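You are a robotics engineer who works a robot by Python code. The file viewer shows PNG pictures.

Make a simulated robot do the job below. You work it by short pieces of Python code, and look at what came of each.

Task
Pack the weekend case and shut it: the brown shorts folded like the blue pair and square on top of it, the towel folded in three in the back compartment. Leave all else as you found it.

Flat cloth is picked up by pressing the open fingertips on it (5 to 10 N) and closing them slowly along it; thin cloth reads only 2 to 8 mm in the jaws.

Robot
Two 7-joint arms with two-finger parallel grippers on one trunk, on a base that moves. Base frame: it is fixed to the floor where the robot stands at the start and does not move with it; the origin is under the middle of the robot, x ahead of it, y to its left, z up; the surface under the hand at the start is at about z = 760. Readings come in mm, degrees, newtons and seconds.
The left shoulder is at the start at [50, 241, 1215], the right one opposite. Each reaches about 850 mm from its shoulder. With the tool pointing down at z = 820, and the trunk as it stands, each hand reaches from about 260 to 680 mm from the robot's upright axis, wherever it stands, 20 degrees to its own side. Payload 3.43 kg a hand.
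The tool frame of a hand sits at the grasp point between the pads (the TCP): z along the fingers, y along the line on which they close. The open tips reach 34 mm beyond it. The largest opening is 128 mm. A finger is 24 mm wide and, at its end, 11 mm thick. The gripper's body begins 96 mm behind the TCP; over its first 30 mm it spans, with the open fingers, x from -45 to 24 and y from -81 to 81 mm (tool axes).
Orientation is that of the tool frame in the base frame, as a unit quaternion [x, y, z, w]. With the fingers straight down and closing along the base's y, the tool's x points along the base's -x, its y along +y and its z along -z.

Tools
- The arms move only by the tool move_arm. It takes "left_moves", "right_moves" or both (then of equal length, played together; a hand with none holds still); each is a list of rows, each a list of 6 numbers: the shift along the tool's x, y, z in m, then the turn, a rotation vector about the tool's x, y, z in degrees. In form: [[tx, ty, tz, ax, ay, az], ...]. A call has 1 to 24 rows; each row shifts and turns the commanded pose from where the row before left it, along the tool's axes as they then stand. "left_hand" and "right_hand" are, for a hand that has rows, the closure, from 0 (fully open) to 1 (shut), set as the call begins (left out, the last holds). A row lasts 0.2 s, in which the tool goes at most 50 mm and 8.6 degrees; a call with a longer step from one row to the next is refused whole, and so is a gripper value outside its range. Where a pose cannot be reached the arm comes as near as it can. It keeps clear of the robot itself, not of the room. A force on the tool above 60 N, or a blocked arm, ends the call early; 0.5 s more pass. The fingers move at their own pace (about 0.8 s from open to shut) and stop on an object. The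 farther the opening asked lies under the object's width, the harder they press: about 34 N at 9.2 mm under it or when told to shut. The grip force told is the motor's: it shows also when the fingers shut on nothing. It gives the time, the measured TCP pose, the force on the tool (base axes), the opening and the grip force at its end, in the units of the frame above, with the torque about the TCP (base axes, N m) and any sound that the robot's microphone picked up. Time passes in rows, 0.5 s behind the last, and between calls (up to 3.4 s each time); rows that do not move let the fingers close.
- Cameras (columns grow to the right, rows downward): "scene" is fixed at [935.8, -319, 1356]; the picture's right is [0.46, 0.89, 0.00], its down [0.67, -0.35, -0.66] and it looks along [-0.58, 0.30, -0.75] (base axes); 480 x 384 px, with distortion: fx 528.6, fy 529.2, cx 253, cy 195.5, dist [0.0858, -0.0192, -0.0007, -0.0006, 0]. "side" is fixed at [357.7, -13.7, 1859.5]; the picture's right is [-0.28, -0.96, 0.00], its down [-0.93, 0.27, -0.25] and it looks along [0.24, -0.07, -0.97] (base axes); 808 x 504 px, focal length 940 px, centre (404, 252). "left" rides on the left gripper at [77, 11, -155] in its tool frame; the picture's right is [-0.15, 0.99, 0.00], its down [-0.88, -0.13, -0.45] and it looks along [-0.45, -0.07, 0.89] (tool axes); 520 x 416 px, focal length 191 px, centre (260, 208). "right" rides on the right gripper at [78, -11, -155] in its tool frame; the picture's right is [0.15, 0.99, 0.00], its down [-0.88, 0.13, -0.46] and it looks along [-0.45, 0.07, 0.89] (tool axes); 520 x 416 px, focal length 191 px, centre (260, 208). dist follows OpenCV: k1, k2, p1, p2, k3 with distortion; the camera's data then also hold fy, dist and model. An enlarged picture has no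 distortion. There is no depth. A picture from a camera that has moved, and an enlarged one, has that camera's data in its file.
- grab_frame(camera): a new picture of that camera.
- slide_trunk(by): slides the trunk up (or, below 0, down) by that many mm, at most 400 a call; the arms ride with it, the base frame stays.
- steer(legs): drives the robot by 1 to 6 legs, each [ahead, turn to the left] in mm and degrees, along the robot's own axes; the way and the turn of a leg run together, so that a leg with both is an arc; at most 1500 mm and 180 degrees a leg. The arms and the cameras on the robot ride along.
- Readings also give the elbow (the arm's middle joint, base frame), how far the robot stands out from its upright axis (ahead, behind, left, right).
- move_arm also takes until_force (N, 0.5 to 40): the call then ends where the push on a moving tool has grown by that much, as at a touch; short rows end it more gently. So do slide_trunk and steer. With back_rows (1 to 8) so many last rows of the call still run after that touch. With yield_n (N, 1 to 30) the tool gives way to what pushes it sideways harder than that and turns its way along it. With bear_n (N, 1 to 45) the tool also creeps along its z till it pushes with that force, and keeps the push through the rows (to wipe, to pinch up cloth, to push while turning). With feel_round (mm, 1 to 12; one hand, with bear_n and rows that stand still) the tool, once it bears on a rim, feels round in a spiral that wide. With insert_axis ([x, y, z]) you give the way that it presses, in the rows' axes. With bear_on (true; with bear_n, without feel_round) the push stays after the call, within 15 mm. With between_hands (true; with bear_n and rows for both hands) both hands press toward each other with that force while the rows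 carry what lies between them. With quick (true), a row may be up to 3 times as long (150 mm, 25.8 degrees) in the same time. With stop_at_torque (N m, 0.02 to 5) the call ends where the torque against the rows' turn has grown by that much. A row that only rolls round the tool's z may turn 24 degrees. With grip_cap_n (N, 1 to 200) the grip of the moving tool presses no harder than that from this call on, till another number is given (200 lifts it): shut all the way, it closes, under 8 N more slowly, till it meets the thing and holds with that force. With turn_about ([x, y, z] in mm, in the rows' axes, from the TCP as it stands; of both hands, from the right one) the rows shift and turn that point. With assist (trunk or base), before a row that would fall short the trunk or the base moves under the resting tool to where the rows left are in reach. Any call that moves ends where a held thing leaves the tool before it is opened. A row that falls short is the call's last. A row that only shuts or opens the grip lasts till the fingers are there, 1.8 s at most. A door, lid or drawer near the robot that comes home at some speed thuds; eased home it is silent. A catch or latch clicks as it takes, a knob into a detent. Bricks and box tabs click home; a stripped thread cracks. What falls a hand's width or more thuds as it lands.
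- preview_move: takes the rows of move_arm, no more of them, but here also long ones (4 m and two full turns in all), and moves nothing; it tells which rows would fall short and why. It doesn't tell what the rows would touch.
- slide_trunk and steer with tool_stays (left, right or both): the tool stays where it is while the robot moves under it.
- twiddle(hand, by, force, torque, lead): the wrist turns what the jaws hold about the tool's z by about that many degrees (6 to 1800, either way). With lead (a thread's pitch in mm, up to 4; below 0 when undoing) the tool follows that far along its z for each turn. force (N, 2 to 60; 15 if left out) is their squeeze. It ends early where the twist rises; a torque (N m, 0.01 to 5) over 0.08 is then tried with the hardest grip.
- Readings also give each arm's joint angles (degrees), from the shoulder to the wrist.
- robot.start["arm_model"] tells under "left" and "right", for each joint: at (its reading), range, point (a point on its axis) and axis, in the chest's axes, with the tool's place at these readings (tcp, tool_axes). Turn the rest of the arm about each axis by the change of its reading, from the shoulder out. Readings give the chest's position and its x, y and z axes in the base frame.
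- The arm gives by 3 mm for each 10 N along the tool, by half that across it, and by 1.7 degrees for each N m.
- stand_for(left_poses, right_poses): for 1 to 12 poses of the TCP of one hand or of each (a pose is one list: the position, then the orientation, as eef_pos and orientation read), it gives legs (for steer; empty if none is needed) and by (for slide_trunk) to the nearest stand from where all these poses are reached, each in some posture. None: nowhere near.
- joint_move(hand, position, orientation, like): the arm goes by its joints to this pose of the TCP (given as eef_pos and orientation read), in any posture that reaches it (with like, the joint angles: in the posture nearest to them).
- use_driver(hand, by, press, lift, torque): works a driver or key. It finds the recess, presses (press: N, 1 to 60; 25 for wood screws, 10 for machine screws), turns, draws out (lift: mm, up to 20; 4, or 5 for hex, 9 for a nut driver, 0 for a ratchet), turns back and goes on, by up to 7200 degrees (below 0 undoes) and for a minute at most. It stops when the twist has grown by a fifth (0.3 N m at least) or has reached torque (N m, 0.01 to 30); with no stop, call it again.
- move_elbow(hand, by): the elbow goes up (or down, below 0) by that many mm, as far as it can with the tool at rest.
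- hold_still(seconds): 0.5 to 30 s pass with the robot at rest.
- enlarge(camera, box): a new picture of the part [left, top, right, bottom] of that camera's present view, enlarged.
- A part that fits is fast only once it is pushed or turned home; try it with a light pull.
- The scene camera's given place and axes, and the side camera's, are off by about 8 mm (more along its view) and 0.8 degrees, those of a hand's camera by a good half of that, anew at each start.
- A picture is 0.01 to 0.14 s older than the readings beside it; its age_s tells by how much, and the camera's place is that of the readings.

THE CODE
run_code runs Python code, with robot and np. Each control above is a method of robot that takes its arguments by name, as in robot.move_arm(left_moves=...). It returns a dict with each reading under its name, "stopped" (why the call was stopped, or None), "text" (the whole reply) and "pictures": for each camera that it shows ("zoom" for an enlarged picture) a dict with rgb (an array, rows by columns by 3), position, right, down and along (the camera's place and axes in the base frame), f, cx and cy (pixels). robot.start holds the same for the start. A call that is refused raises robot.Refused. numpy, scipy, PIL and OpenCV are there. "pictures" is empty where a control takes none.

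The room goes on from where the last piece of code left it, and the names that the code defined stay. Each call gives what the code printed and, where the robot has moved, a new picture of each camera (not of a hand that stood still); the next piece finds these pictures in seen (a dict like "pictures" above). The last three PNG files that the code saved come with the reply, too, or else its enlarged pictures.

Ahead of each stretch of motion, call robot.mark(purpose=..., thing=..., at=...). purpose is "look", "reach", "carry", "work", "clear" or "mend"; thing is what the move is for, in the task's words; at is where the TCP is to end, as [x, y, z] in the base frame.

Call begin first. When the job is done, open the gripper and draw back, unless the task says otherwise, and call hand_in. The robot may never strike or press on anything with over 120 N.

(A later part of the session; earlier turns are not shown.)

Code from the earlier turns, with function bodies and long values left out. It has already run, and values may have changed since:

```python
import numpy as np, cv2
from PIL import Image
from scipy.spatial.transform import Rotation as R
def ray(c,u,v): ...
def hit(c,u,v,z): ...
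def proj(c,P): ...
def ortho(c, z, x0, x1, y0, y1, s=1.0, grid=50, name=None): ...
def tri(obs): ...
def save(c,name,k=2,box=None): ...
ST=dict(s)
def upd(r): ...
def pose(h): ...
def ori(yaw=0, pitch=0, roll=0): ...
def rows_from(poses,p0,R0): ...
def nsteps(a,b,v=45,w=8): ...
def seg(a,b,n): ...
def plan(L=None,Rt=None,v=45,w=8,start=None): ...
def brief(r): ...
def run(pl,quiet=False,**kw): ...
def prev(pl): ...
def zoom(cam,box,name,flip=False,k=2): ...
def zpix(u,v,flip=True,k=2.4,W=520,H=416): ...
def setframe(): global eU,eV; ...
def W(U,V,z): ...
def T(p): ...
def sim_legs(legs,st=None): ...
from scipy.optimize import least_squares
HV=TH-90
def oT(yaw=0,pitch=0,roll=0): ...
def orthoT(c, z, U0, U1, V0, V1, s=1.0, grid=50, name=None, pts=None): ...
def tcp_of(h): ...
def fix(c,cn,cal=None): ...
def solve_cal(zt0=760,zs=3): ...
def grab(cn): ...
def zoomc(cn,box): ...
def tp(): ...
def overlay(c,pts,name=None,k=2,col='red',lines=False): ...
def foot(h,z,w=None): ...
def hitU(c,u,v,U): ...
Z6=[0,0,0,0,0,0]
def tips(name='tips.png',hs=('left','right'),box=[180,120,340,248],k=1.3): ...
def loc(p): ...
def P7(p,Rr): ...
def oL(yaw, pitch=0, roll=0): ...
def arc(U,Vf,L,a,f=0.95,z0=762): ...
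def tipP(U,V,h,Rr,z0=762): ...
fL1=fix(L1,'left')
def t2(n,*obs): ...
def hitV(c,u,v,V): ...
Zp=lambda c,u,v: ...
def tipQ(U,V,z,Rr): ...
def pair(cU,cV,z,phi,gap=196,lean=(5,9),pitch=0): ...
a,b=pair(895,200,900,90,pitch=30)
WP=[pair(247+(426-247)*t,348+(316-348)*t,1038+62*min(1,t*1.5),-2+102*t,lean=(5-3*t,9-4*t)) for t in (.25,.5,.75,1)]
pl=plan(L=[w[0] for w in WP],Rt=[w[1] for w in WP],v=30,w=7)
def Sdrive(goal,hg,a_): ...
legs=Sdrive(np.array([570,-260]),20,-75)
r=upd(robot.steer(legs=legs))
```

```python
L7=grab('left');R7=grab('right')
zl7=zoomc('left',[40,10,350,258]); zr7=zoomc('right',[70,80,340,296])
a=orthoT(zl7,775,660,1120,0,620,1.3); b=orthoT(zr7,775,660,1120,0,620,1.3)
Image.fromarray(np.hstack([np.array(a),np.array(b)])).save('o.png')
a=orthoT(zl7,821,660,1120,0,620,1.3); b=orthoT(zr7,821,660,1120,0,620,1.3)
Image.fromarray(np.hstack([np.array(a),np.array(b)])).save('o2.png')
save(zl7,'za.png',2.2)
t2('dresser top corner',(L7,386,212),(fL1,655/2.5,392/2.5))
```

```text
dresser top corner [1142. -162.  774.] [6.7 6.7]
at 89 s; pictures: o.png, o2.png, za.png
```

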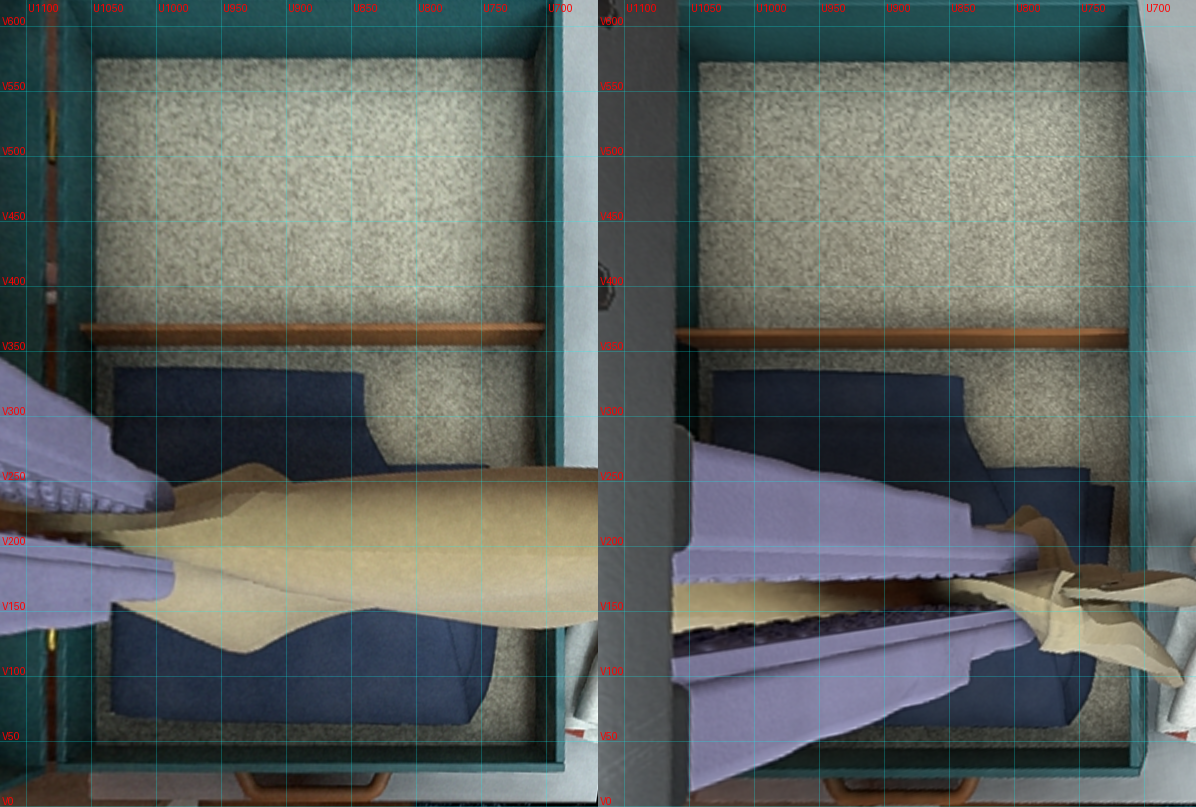

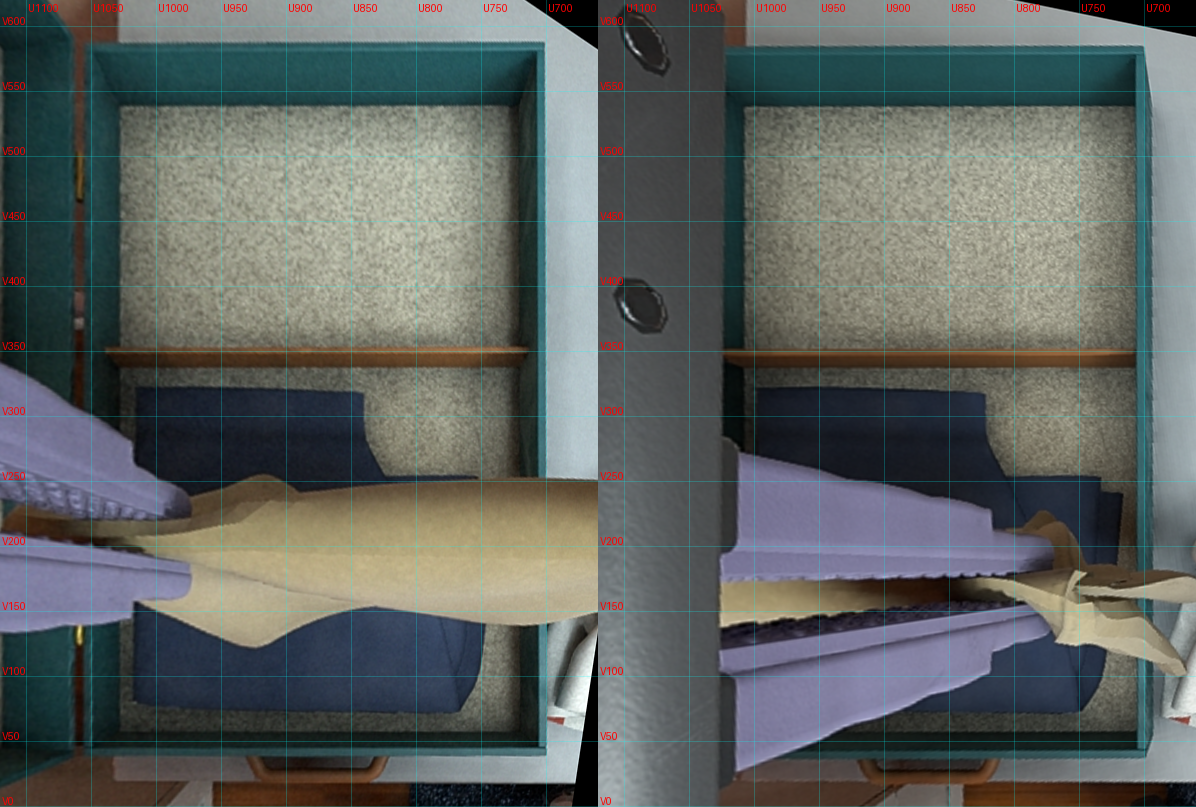

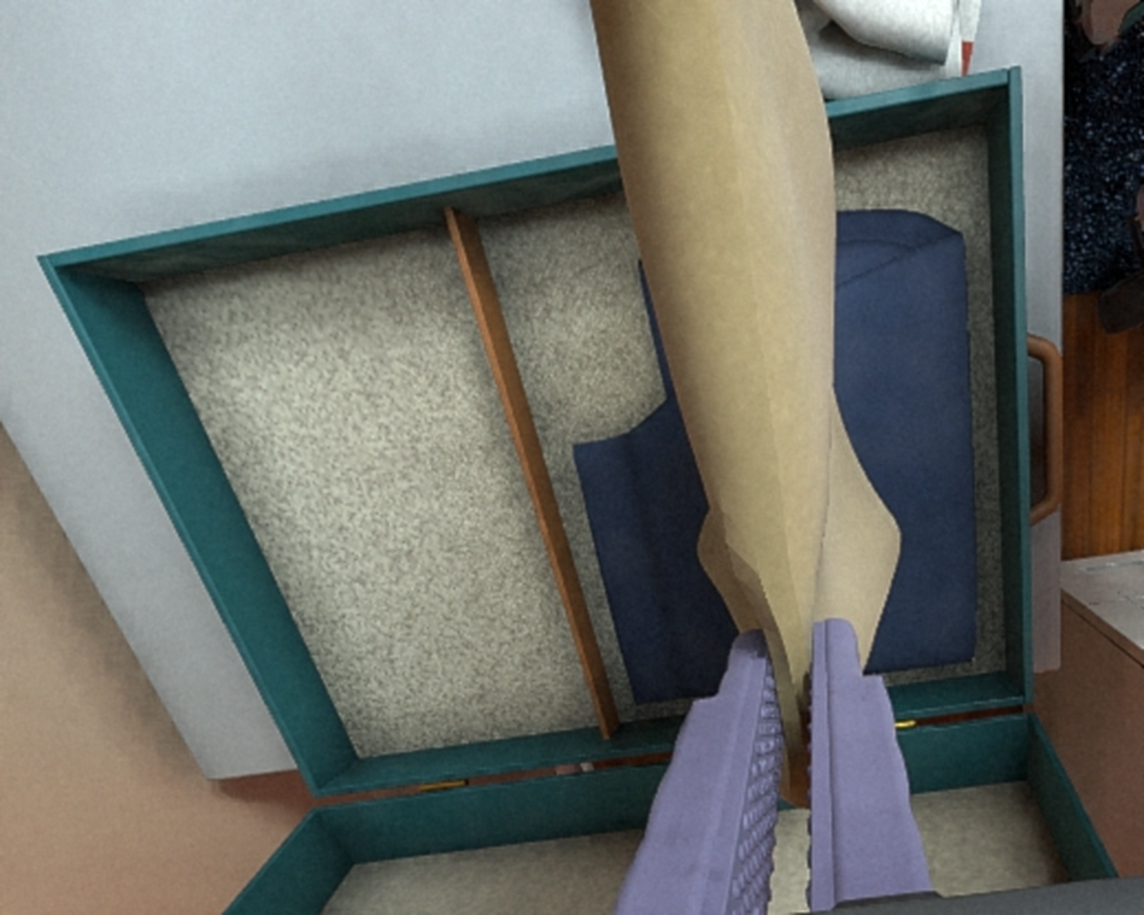

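```python
CU=891
def lay(V,z,pitch): return pair(CU,V,z,90,gap=195,lean=(2,4),pitch=pitch)
WP=[lay(385,1050,32),lay(365,1012,32),lay(330,975,32),lay(300,948,32)]
WP2=[lay(240,930,32),lay(182,890,32),lay(140,847,31),lay(116,815,30)]
pl=plan(L=[w[0] for w in WP+WP2],Rt=[w[1] for w in WP+WP2],v=35,w=7); q=prev(pl)
print([T(w[0]).round(1) for w in WP[0]], WP[0][0][1].apply([0,1,0]),eV)
```

```text
every row is in reach
[array([ 989.7,  367. , 1078.8]), array([ 795.9,  367.1, 1078.8])] [ 0.09444393  0.84327225 -0.52912405] [-0.1010563  -0.99488071]
at 89 s; pictures: scene, side
```

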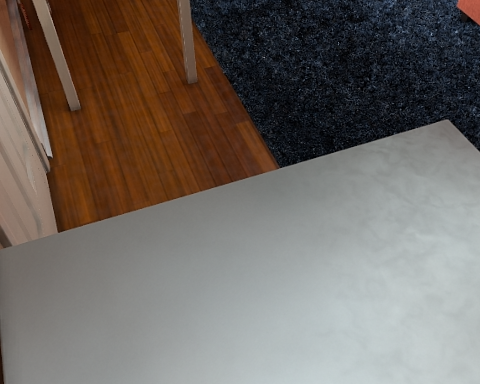

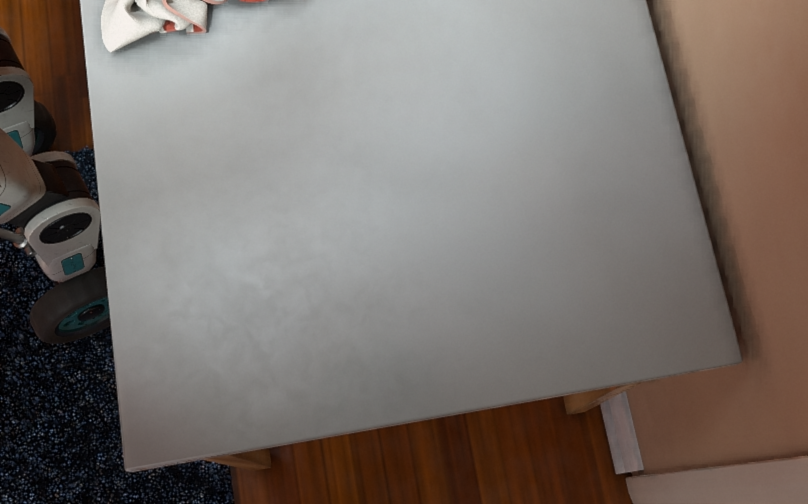

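```python
w=lay(330,1085,22)
r=run(plan(L=[w[0],WP[0][0]],Rt=[w[1],WP[0][1]],v=[32,22],w=6)); tp()
print('elbows',T(ST['left_elbow']).round(),T(ST['right_elbow']).round())
def blue(z=776): return [[W(U,V,z) for U,V in[(1033,337),(842,332),(841,295),(822,260),(724,246),(737,120),(760,63),(1033,70)]]]
def look2(name='tips.png',box=[60,20,460,340],k=1.3,extra=None):
    Image.fromarray(np.hstack([np.array(overlay(zoomc(h,box),extra if extra is not None else blue(),k=k)) for h in('left','right')])).save(name)
look2()
```

```text
t=91.5 stopped=None
left: p=[1422.1, -181.5, 1078.2] q=[0.059, 0.961, -0.27, -0.029] F=[-1.2, 0.4, 0.5] w=9.8 g=34.6 el=[1474.0, 237.0, 1238.0] j=[93.2, 18.6, -82.4, 43.1, -94.3, 66.6, -87.2]
right: p=[1228.9, -162.8, 1077.7] q=[0.062, 0.959, -0.271, -0.049] F=[2.2, -1.1, 0.2] w=7.4 g=30.1 el=[1004.0, 119.0, 1275.0] j=[101.8, -11.0, -104.6, 37.4, 79.2, -81.5, -18.6]
base=[1071.6, 488.2, -75.2] chest=[1074.8, 493.9, 1219.0] out=[780.0, 280.0, 380.0, 300.0]
left joints allow a turn about the tool's z of: [80.0, -260.0]
right joints allow a turn about the tool's z of: [190.0, -150.0]
left UVz [ 990.3  367.3 1078.2] F [-1.2, 0.4, 0.5] w 9.8
right UVz [ 796.2  368.2 1077.7] F [2.2, -1.1, 0.2] w 7.4
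base UV [ 574. -264.] rel heading 20.6
elbows [1000.  -54. 1238.] [ 544.  111. 1275.]
at 92 s; pictures: scene, right, left, side, tips.png
```

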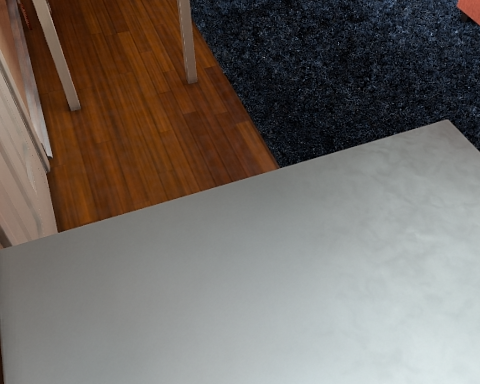

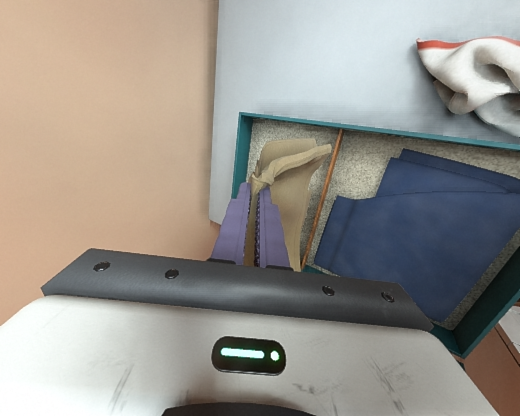

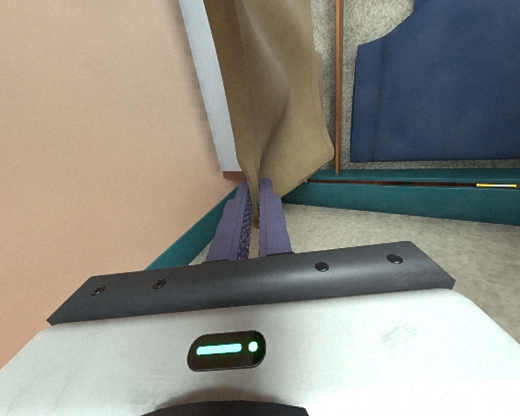

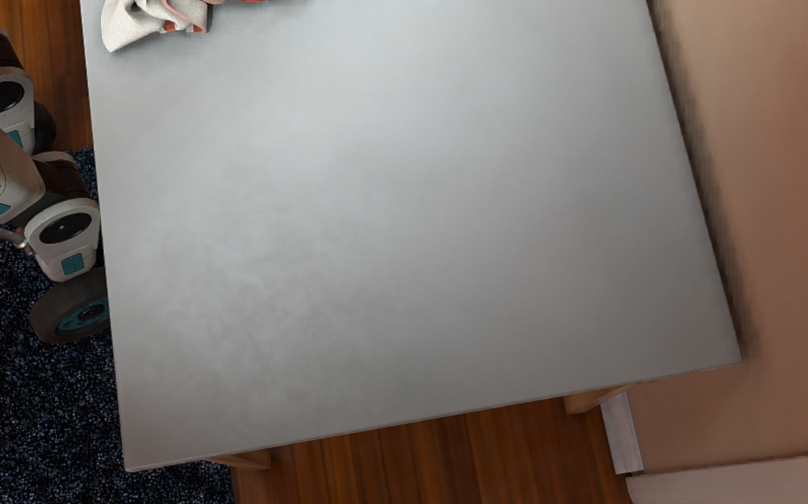

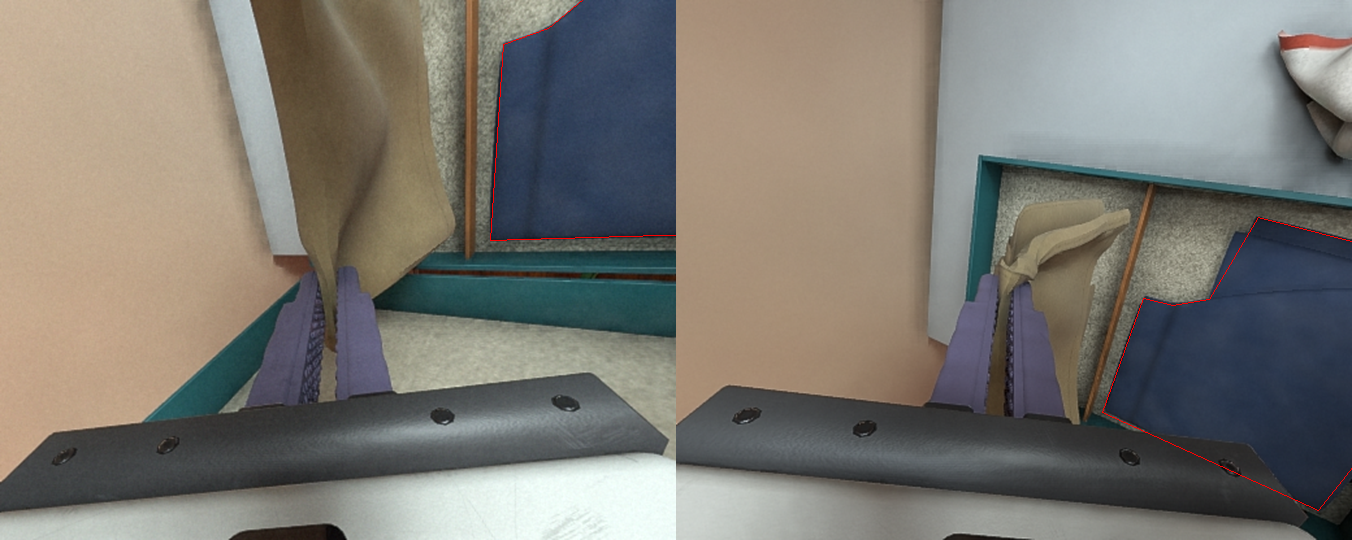

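```python
Lc=grab('left');Rc=grab('right')
for z in(870,885,900):
    print(z,'hem inner',T(hit(Lc,333,157,z)).round(),'hem outer near',T(hit(Rc,331,148,z)).round(),'hem outer 2',T(hit(Rc,313,139,z)).round(),'mid',T(hit(Rc,306,195,z)).round())
save(zoomc('right',[220,110,370,280]),'za.png',2); save(zoomc('left',[200,60,380,240]),'zb.png',2)
```

```text
870 hem inner [1000.  349.  870.] hem outer near [741. 354. 870.] hem outer 2 [732. 387. 870.] mid [831. 375. 870.]
885 hem inner [996. 346. 885.] hem outer near [740. 351. 885.] hem outer 2 [732. 383. 885.] mid [827. 371. 885.]
900 hem inner [993. 342. 900.] hem outer near [740. 348. 900.] hem outer 2 [731. 378. 900.] mid [822. 367. 900.]
at 94 s; pictures: za.png, zb.png
```

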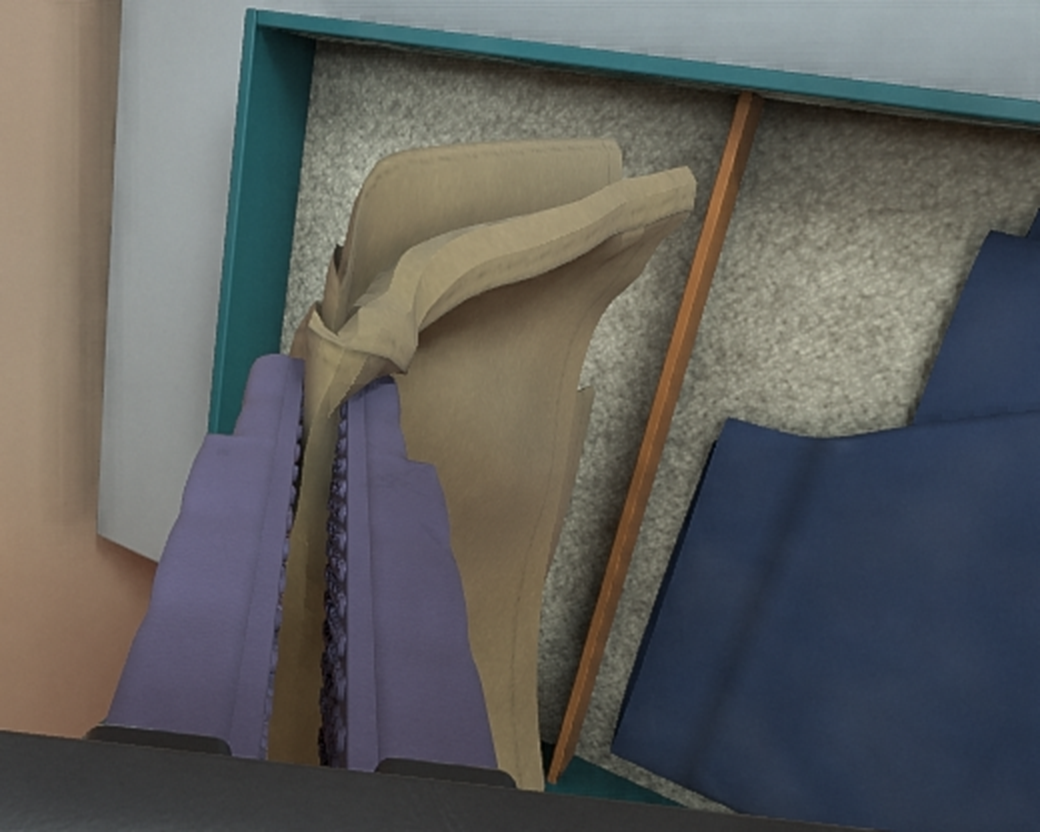

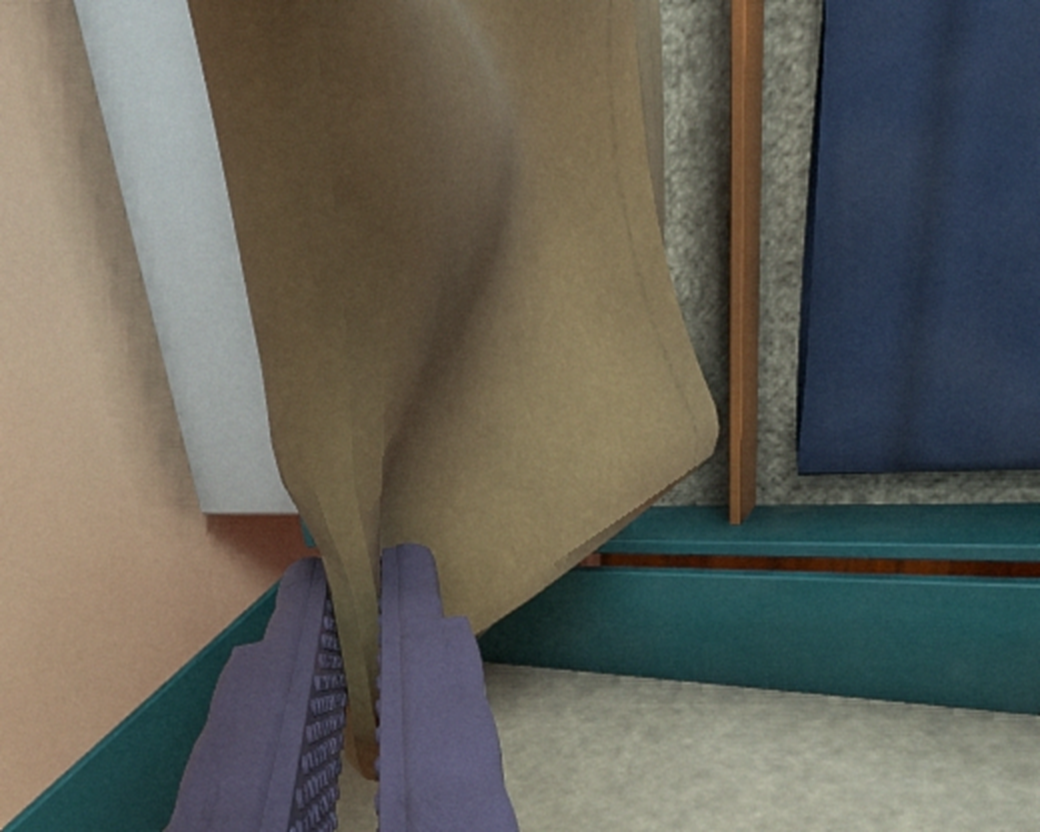

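```python
WP=[lay(400,1005,35),lay(398,960,37),lay(345,936,35),lay(290,924,33),lay(235,908,32),lay(182,880,32),lay(145,845,31),lay(122,818,30)]
pl=plan(L=[w[0] for w in WP],Rt=[w[1] for w in WP],v=20,w=6); q=prev(pl)
if 'every row' in q['text']:
    r=run(pl); tp(); print('elbows',T(ST['left_elbow']).round(),T(ST['right_elbow']).round()); look2(box=[0,0,440,352])
```

```text
every row is in reach
t=99.2 stopped=None
left: p=[1446.7, 78.0, 846.0] q=[0.057, 0.964, -0.259, -0.028] F=[-1.5, 1.1, 1.8] w=9.4 g=34.2 el=[1617.0, 432.0, 1159.0] j=[69.2, 63.1, -96.7, 110.1, -127.5, 44.0, -49.7]
right: p=[1255.5, 98.5, 846.7] q=[0.064, 0.964, -0.256, -0.042] F=[1.1, -1.2, 2.4] w=7.4 g=30.4 el=[1023.0, 128.0, 1176.0] j=[83.7, -15.3, -115.6, 80.7, 63.4, -84.7, 36.5]
base=[1071.6, 488.1, -75.2] chest=[1074.7, 494.0, 1217.3] out=[530.0, 280.0, 570.0, 300.0]
left joints allow a turn about the tool's z of: [150.0, -290.0]
right joints allow a turn about the tool's z of: [180.0, -60.0]
left UVz [988.5 106.6 846. ] F [-1.5, 1.1, 1.8] w 9.4
right UVz [796.2 105.6 846.7] F [1.1, -1.2, 2.4] w 7.4
base UV [ 574. -263.] rel heading 20.6
elbows [1122. -263. 1159.] [ 562.  100. 1176.]
at 99 s; pictures: scene, right, left, side, tips.png
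```

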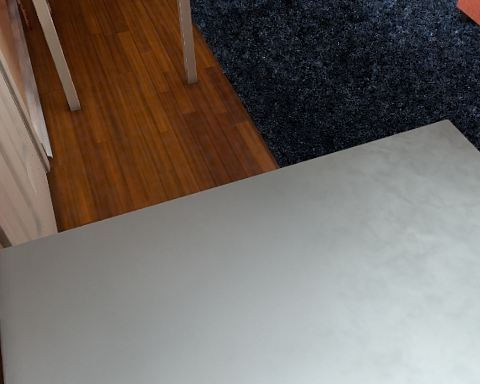

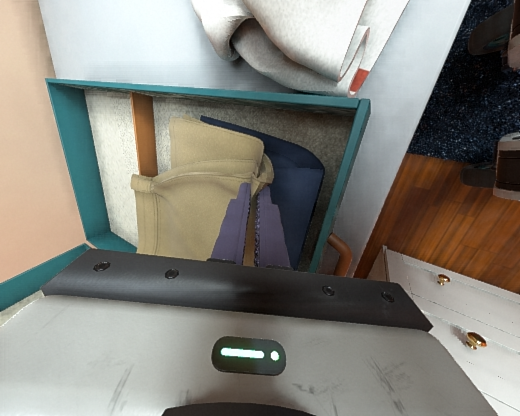

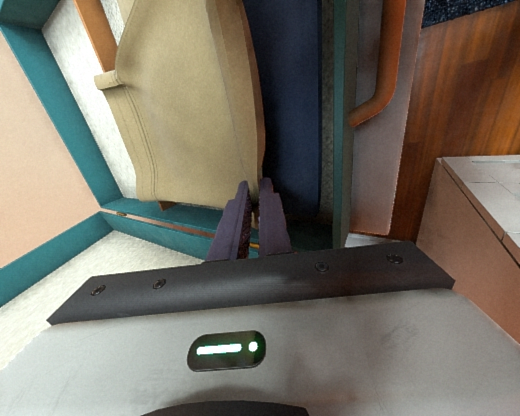

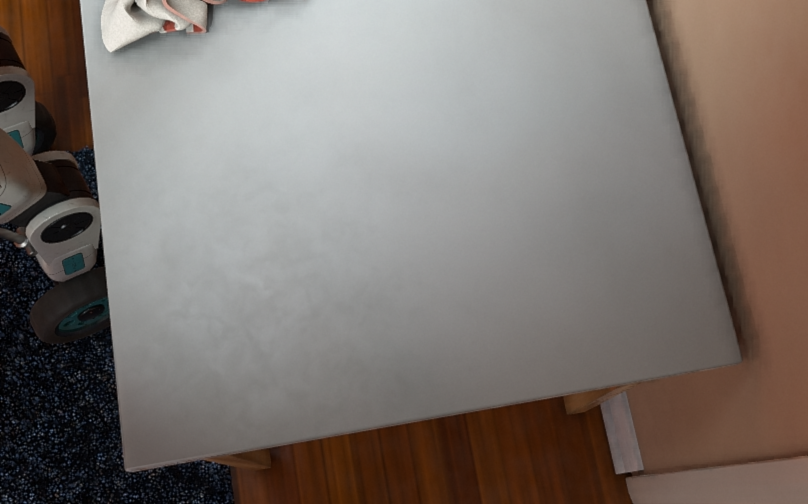

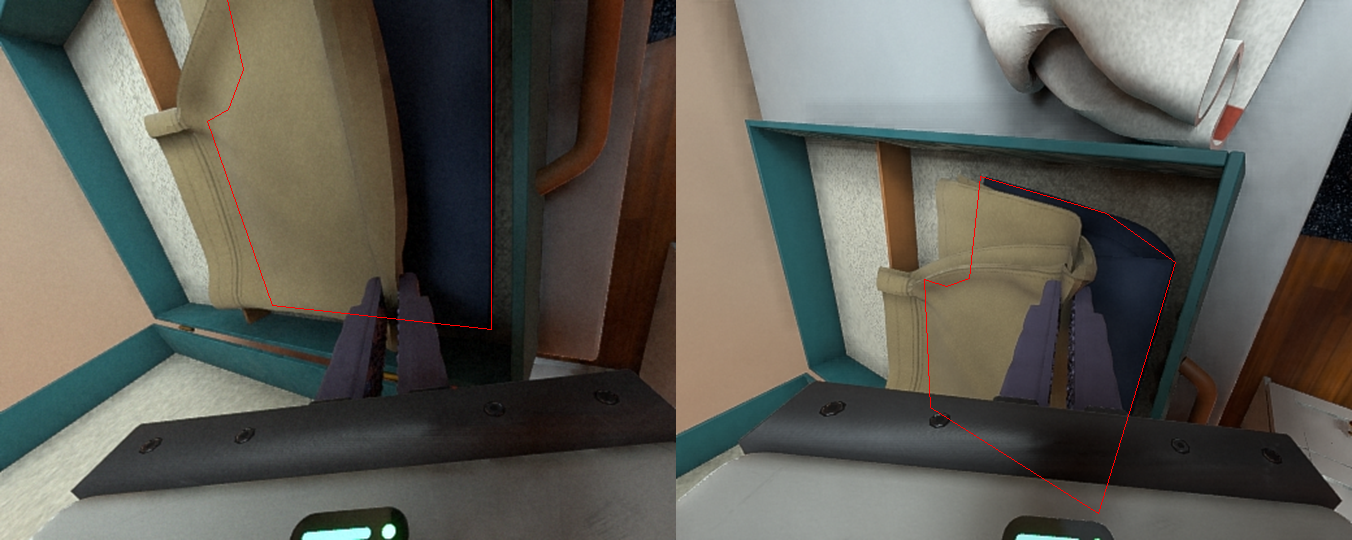

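```python
zl=zoomc('left',[60,40,300,232]); zr=zoomc('right',[110,90,330,266]); save(zl,'za.png',2.2); save(zr,'zb.png',2.2)
Lc=grab('left');Rc=grab('right')
t2('waist cuff',(Lc,96,83),(Rc,133,183))
for z in (775,785): print('hem corner',T(hit(Rc,172,118,z)).round())
for z in (800,810): print('waist centre corner',T(hit(Lc,138,201,z)).round(),'mid',T(hit(Lc,128,150,z)).round())
```

```text
waist cuff [843. 355. 816.] [2.4 2.4]
hem corner [734. 301. 775.]
hem corner [734. 288. 785.]
waist centre corner [1035.  435.  800.] mid [935. 387. 800.]
waist centre corner [1029.  411.  810.] mid [934. 365. 810.]
at 99 s; pictures: za.png, zb.png
```

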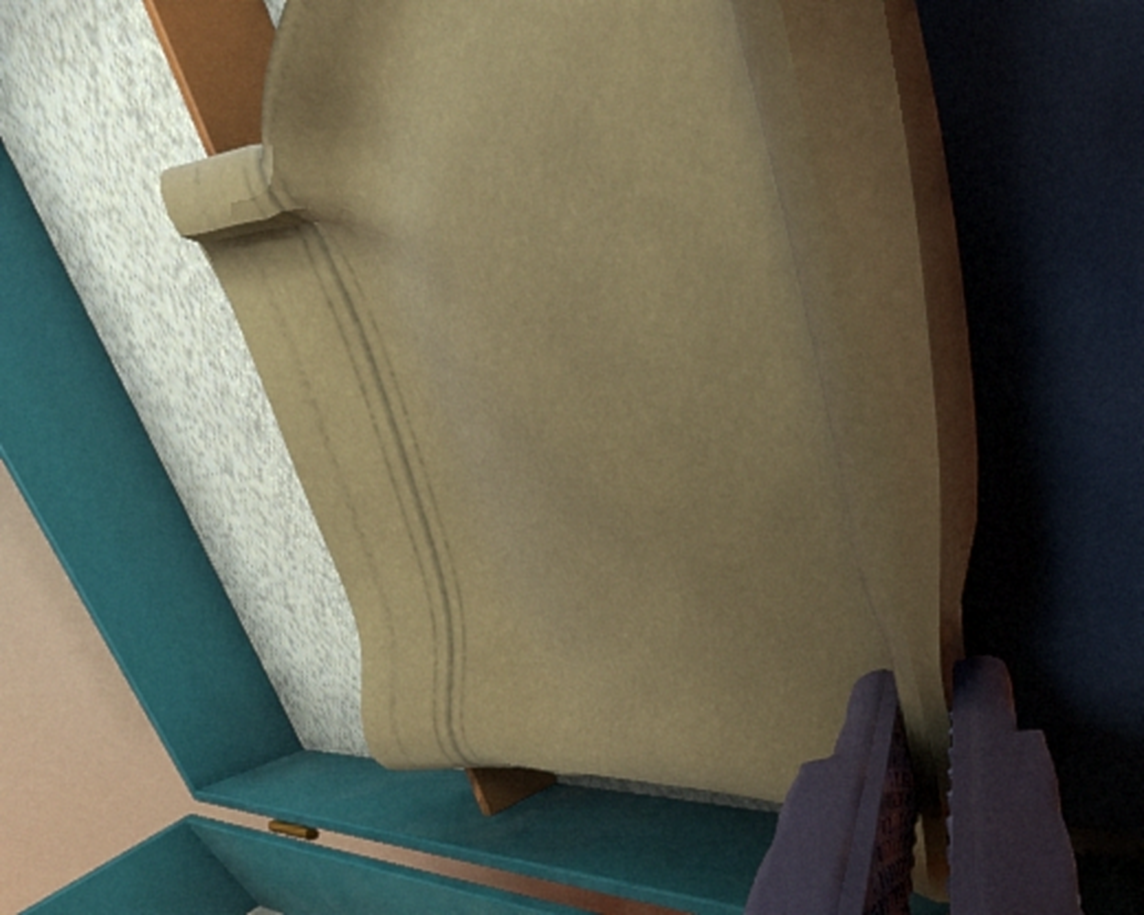

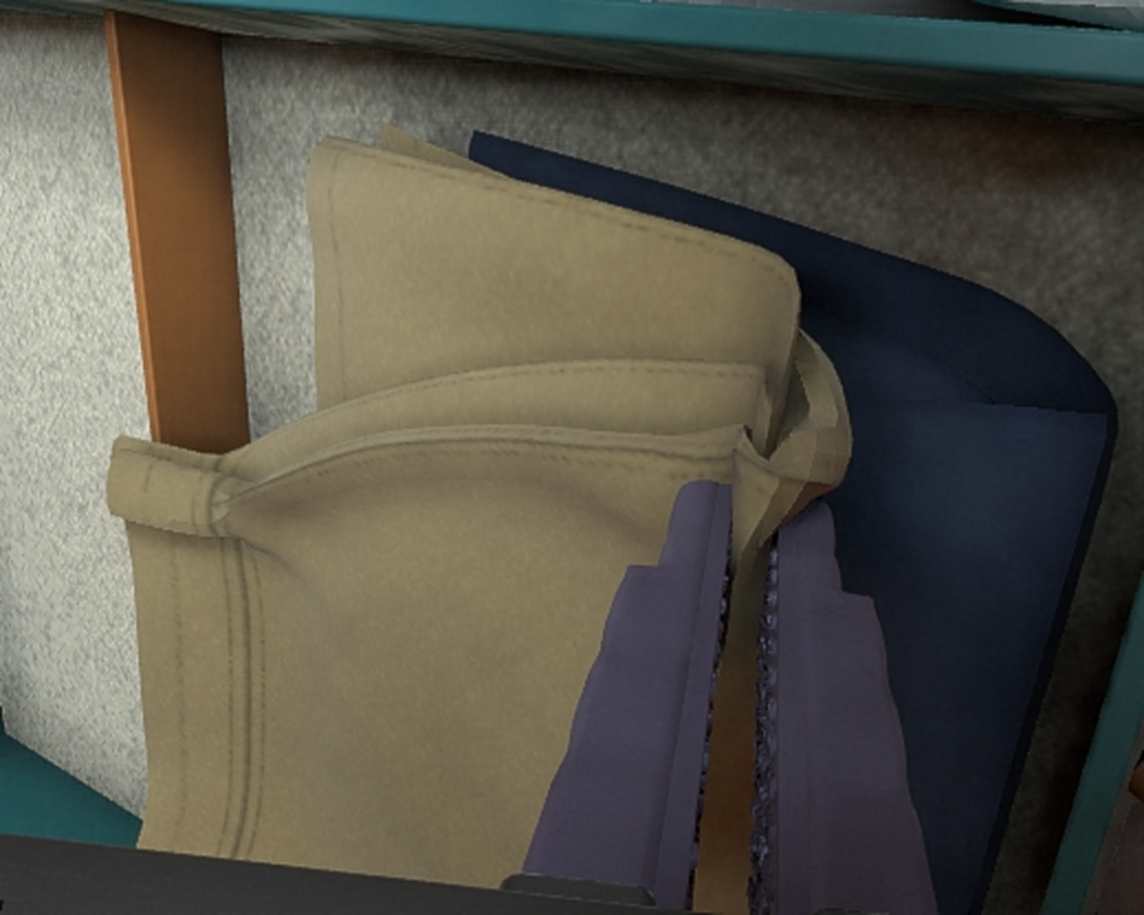

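```python
def lay2(VL,VR,z,pitch,cU=None):
    phi=90+np.degrees(np.arctan2(VL-VR,195))
    return pair(CU if cU is None else cU,(VL+VR)/2,z,phi,gap=195,lean=(2,4),pitch=pitch)
WP=[lay2(100,106,815,27),lay2(87,97,808,24)]
print([T(x[0]+x[1].apply([0,0,34])).round(1) for x in WP[-1]])
pl=plan(L=[w[0] for w in WP],Rt=[w[1] for w in WP],v=10,w=3); q=prev(pl)
if 'every row' in q['text']:
    r=run(pl); tp(); look2(box=[0,0,440,352])
    zl=zoomc('left',[60,40,340,264]); zr=zoomc('right',[110,70,360,270]); save(zl,'za.png',2.2); save(zr,'zb.png',2.2)
```

```text
[array([988.4,  87. , 808. ]), array([793.6,  97. , 808. ])]
every row is in reach
t=100.5 stopped=None
left: p=[1450.7, 110.9, 839.2] q=[0.031, 0.977, -0.21, -0.024] F=[-1.9, -0.1, 1.4] w=9.8 g=33.9 el=[1619.0, 441.0, 1162.0] j=[69.2, 65.1, -97.0, 113.0, -124.2, 49.6, -48.6]
right: p=[1257.1, 120.5, 839.6] q=[0.037, 0.976, -0.209, -0.041] F=[1.0, -2.2, 1.2] w=7.4 g=30.6 el=[1018.0, 125.0, 1171.0] j=[82.5, -14.1, -113.7, 82.2, 65.7, -83.1, 32.7]
base=[1071.6, 488.2, -75.2] chest=[1074.7, 494.1, 1217.3] out=[500.0, 280.0, 580.0, 300.0]
left joints allow a turn about the tool's z of: [130.0, -230.0]
right joints allow a turn about the tool's z of: [180.0, -100.0]
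left UVz [989.2  73.5 839.2] F [-1.9, -0.1, 1.4] w 9.8
right UVz [795.6  83.5 839.6] F [1.0, -2.2, 1.2] w 7.4
base UV [ 574. -264.] rel heading 20.6
at 101 s; pictures: scene, right, left, side, tips.png, za.png, zb.png
```

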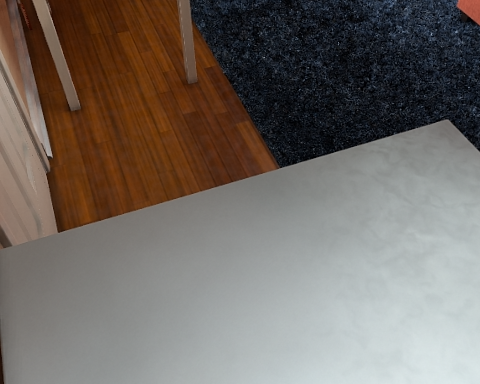

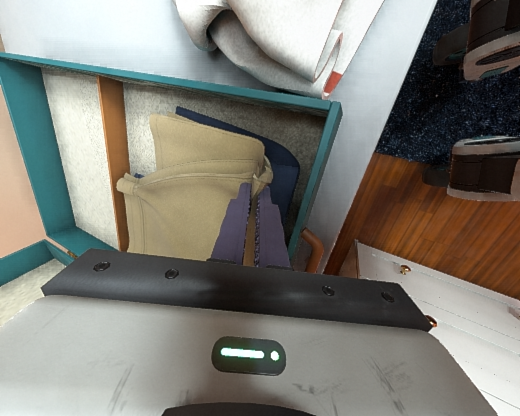

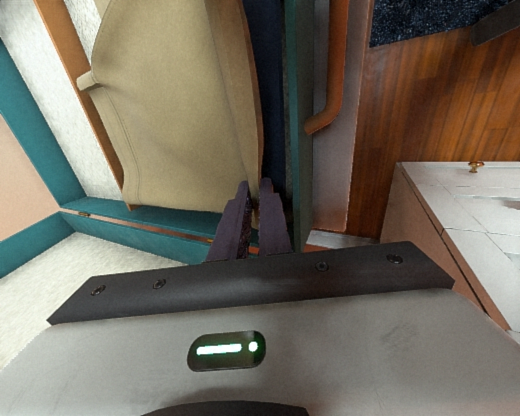

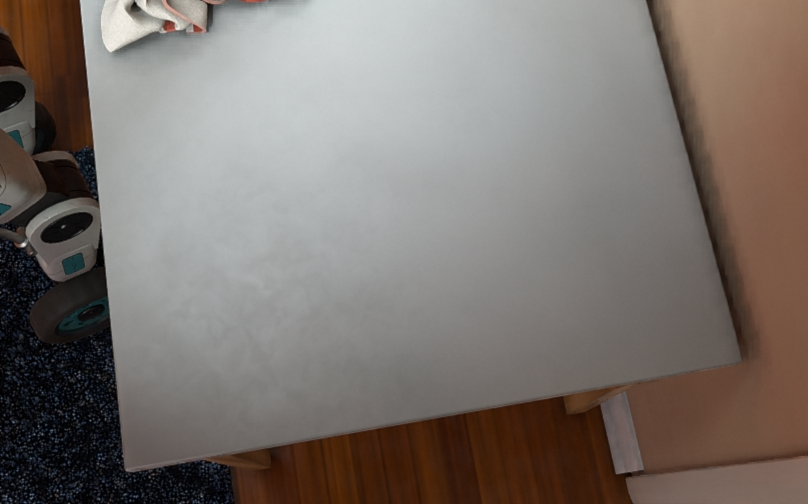

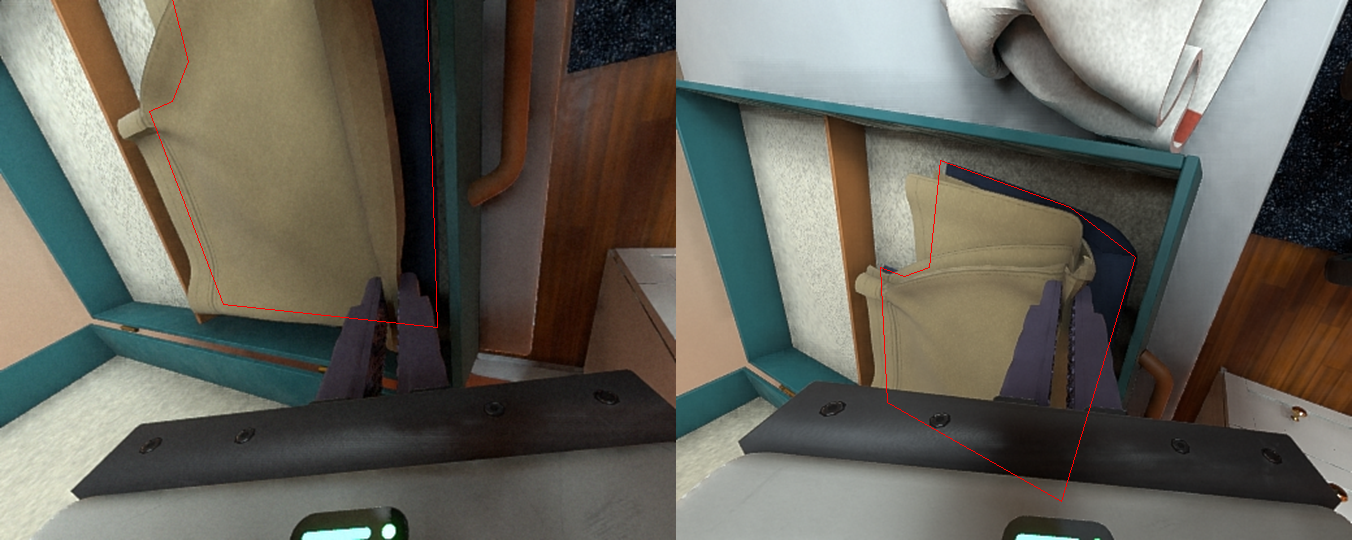

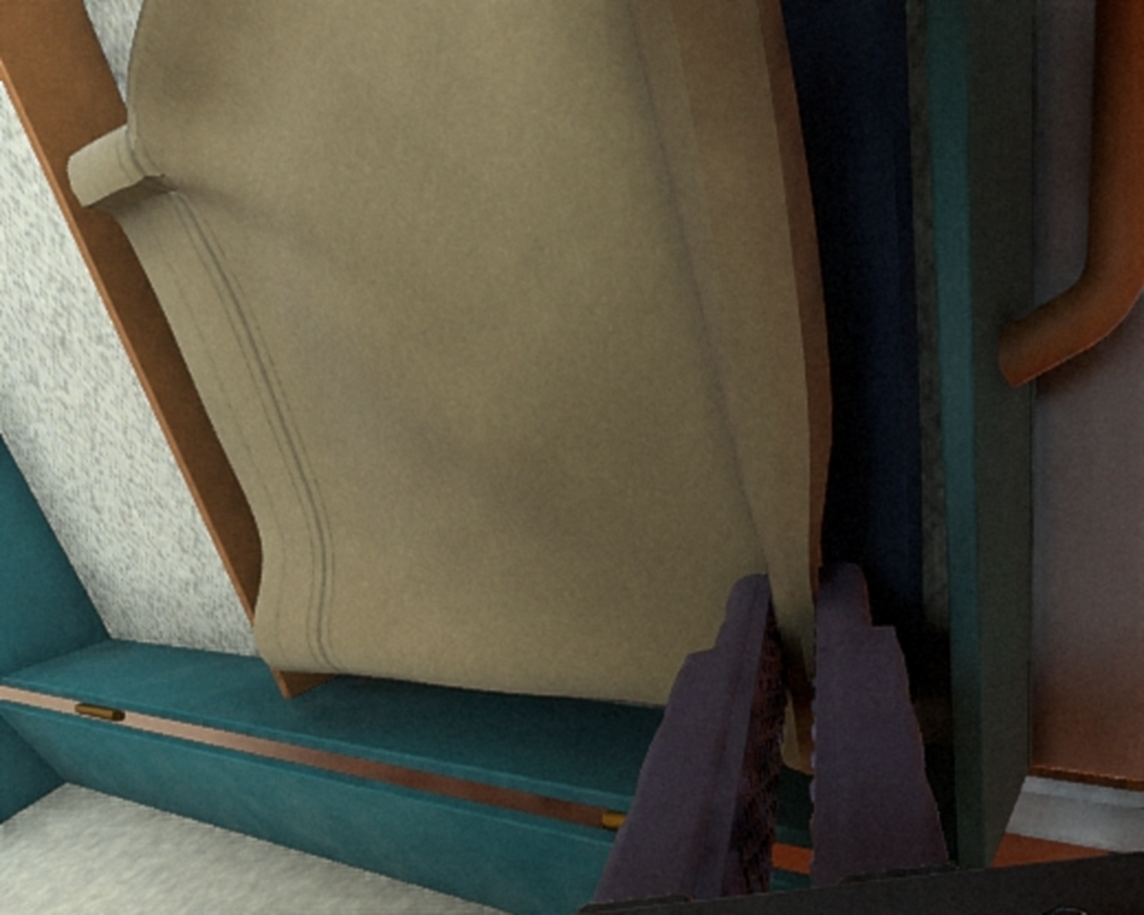

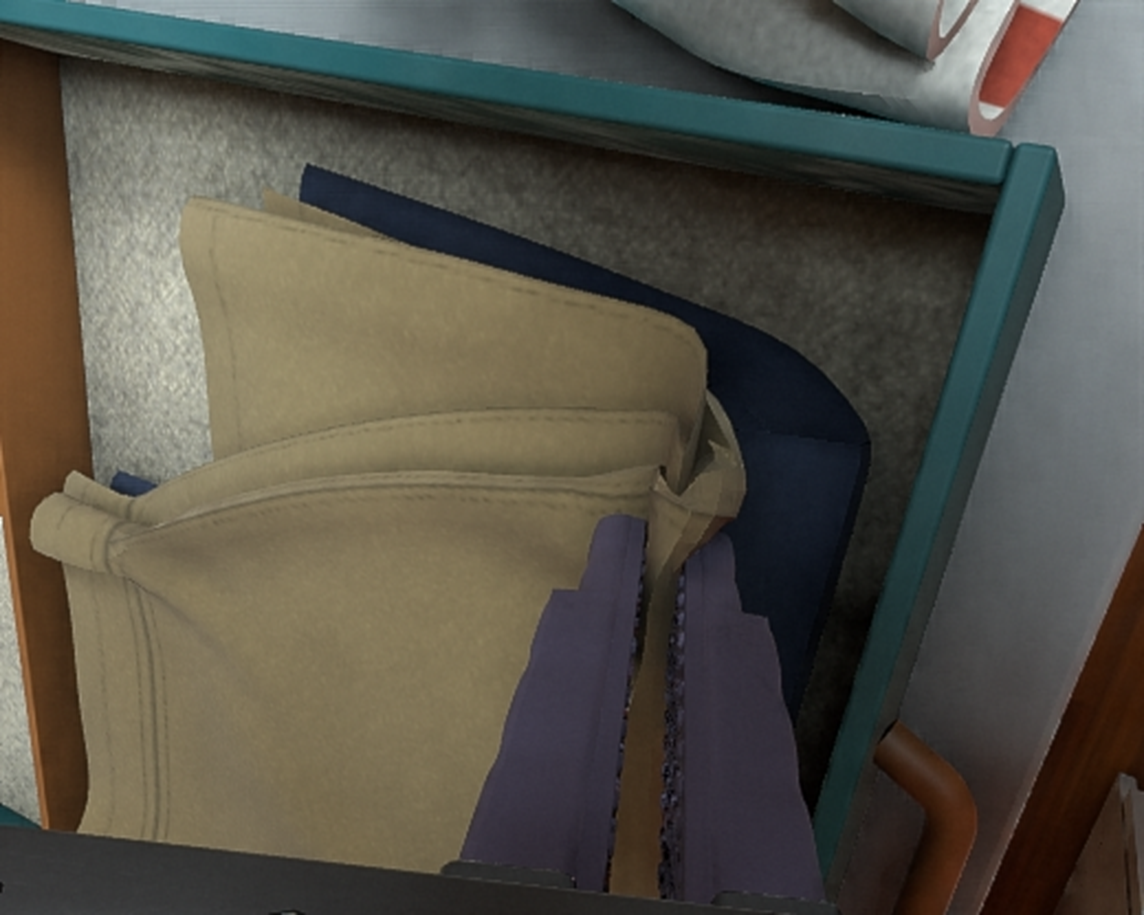

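```python
Lc=grab('left');Rc=grab('right')
t2('waist cuff',(Lc,78,83),(Rc,118,185)); print('centre corner',T(hit(Lc,127,208,800)).round(),'hem',T(hit(Rc,152,115,780)).round())
robot.mark(purpose='clear',thing='brown shorts (let go on the blue pair)',at=W(890,50,950).round().tolist())
r=upd(robot.move_arm(left_moves=[Z6]*2,right_moves=[Z6]*2,left_hand=1-24/128,right_hand=1-24/128)); tp()
pL,RL=pose('left');pR,RR=pose('right')
r=run(plan(L=[(pL+RL.apply([0,-2,-45]),RL),(pL+RL.apply([0,-20,-120]),RL)],Rt=[(pR+RR.apply([0,-2,-45]),RR),(pR+RR.apply([0,-20,-120]),RR)],v=[15,30])); tp()
look2(box=[0,0,440,352])
```

```text
waist cuff [856. 332. 803.] [1.6 1.6]
centre corner [1044.  361.  800.] hem [742. 278. 780.]
left UVz [988.8  73.  839.1] F [-2.2, 2.0, 1.7] w 23.8
right UVz [795.6  83.3 839.6] F [1.2, -1.5, 1.6] w 24.6
base UV [ 574. -264.] rel heading 20.6
t=103.3 stopped=None
left: p=[1456.4, 141.8, 957.0] q=[0.031, 0.977, -0.21, -0.024] F=[-1.5, 1.0, 0.8] w=23.8 g=0.1 el=[1630.0, 491.0, 1205.0] j=[79.3, 75.9, -88.6, 126.3, -110.0, 63.0, -53.9]
right: p=[1266.8, 150.7, 957.6] q=[0.037, 0.977, -0.205, -0.038] F=[0.9, -0.2, 2.4] w=24.2 g=0.0 el=[1019.0, 122.0, 1231.0] j=[92.6, -14.0, -100.7, 90.2, 74.6, -94.8, 33.7]
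base=[1071.6, 488.2, -75.2] chest=[1074.7, 494.0, 1221.7] out=[470.0, 280.0, 600.0, 300.0]
left joints allow a turn about the tool's z of: [120.0, -220.0]
right joints allow a turn about the tool's z of: [150.0, -200.0]
left UVz [991.7  42.2 957. ] F [-1.5, 1.0, 0.8] w 23.8
right UVz [802.2  52.5 957.6] F [0.9, -0.2, 2.4] w 24.2
base UV [ 574. -264.] rel heading 20.6
at 103 s; pictures: scene, right, left, side, tips.png
```

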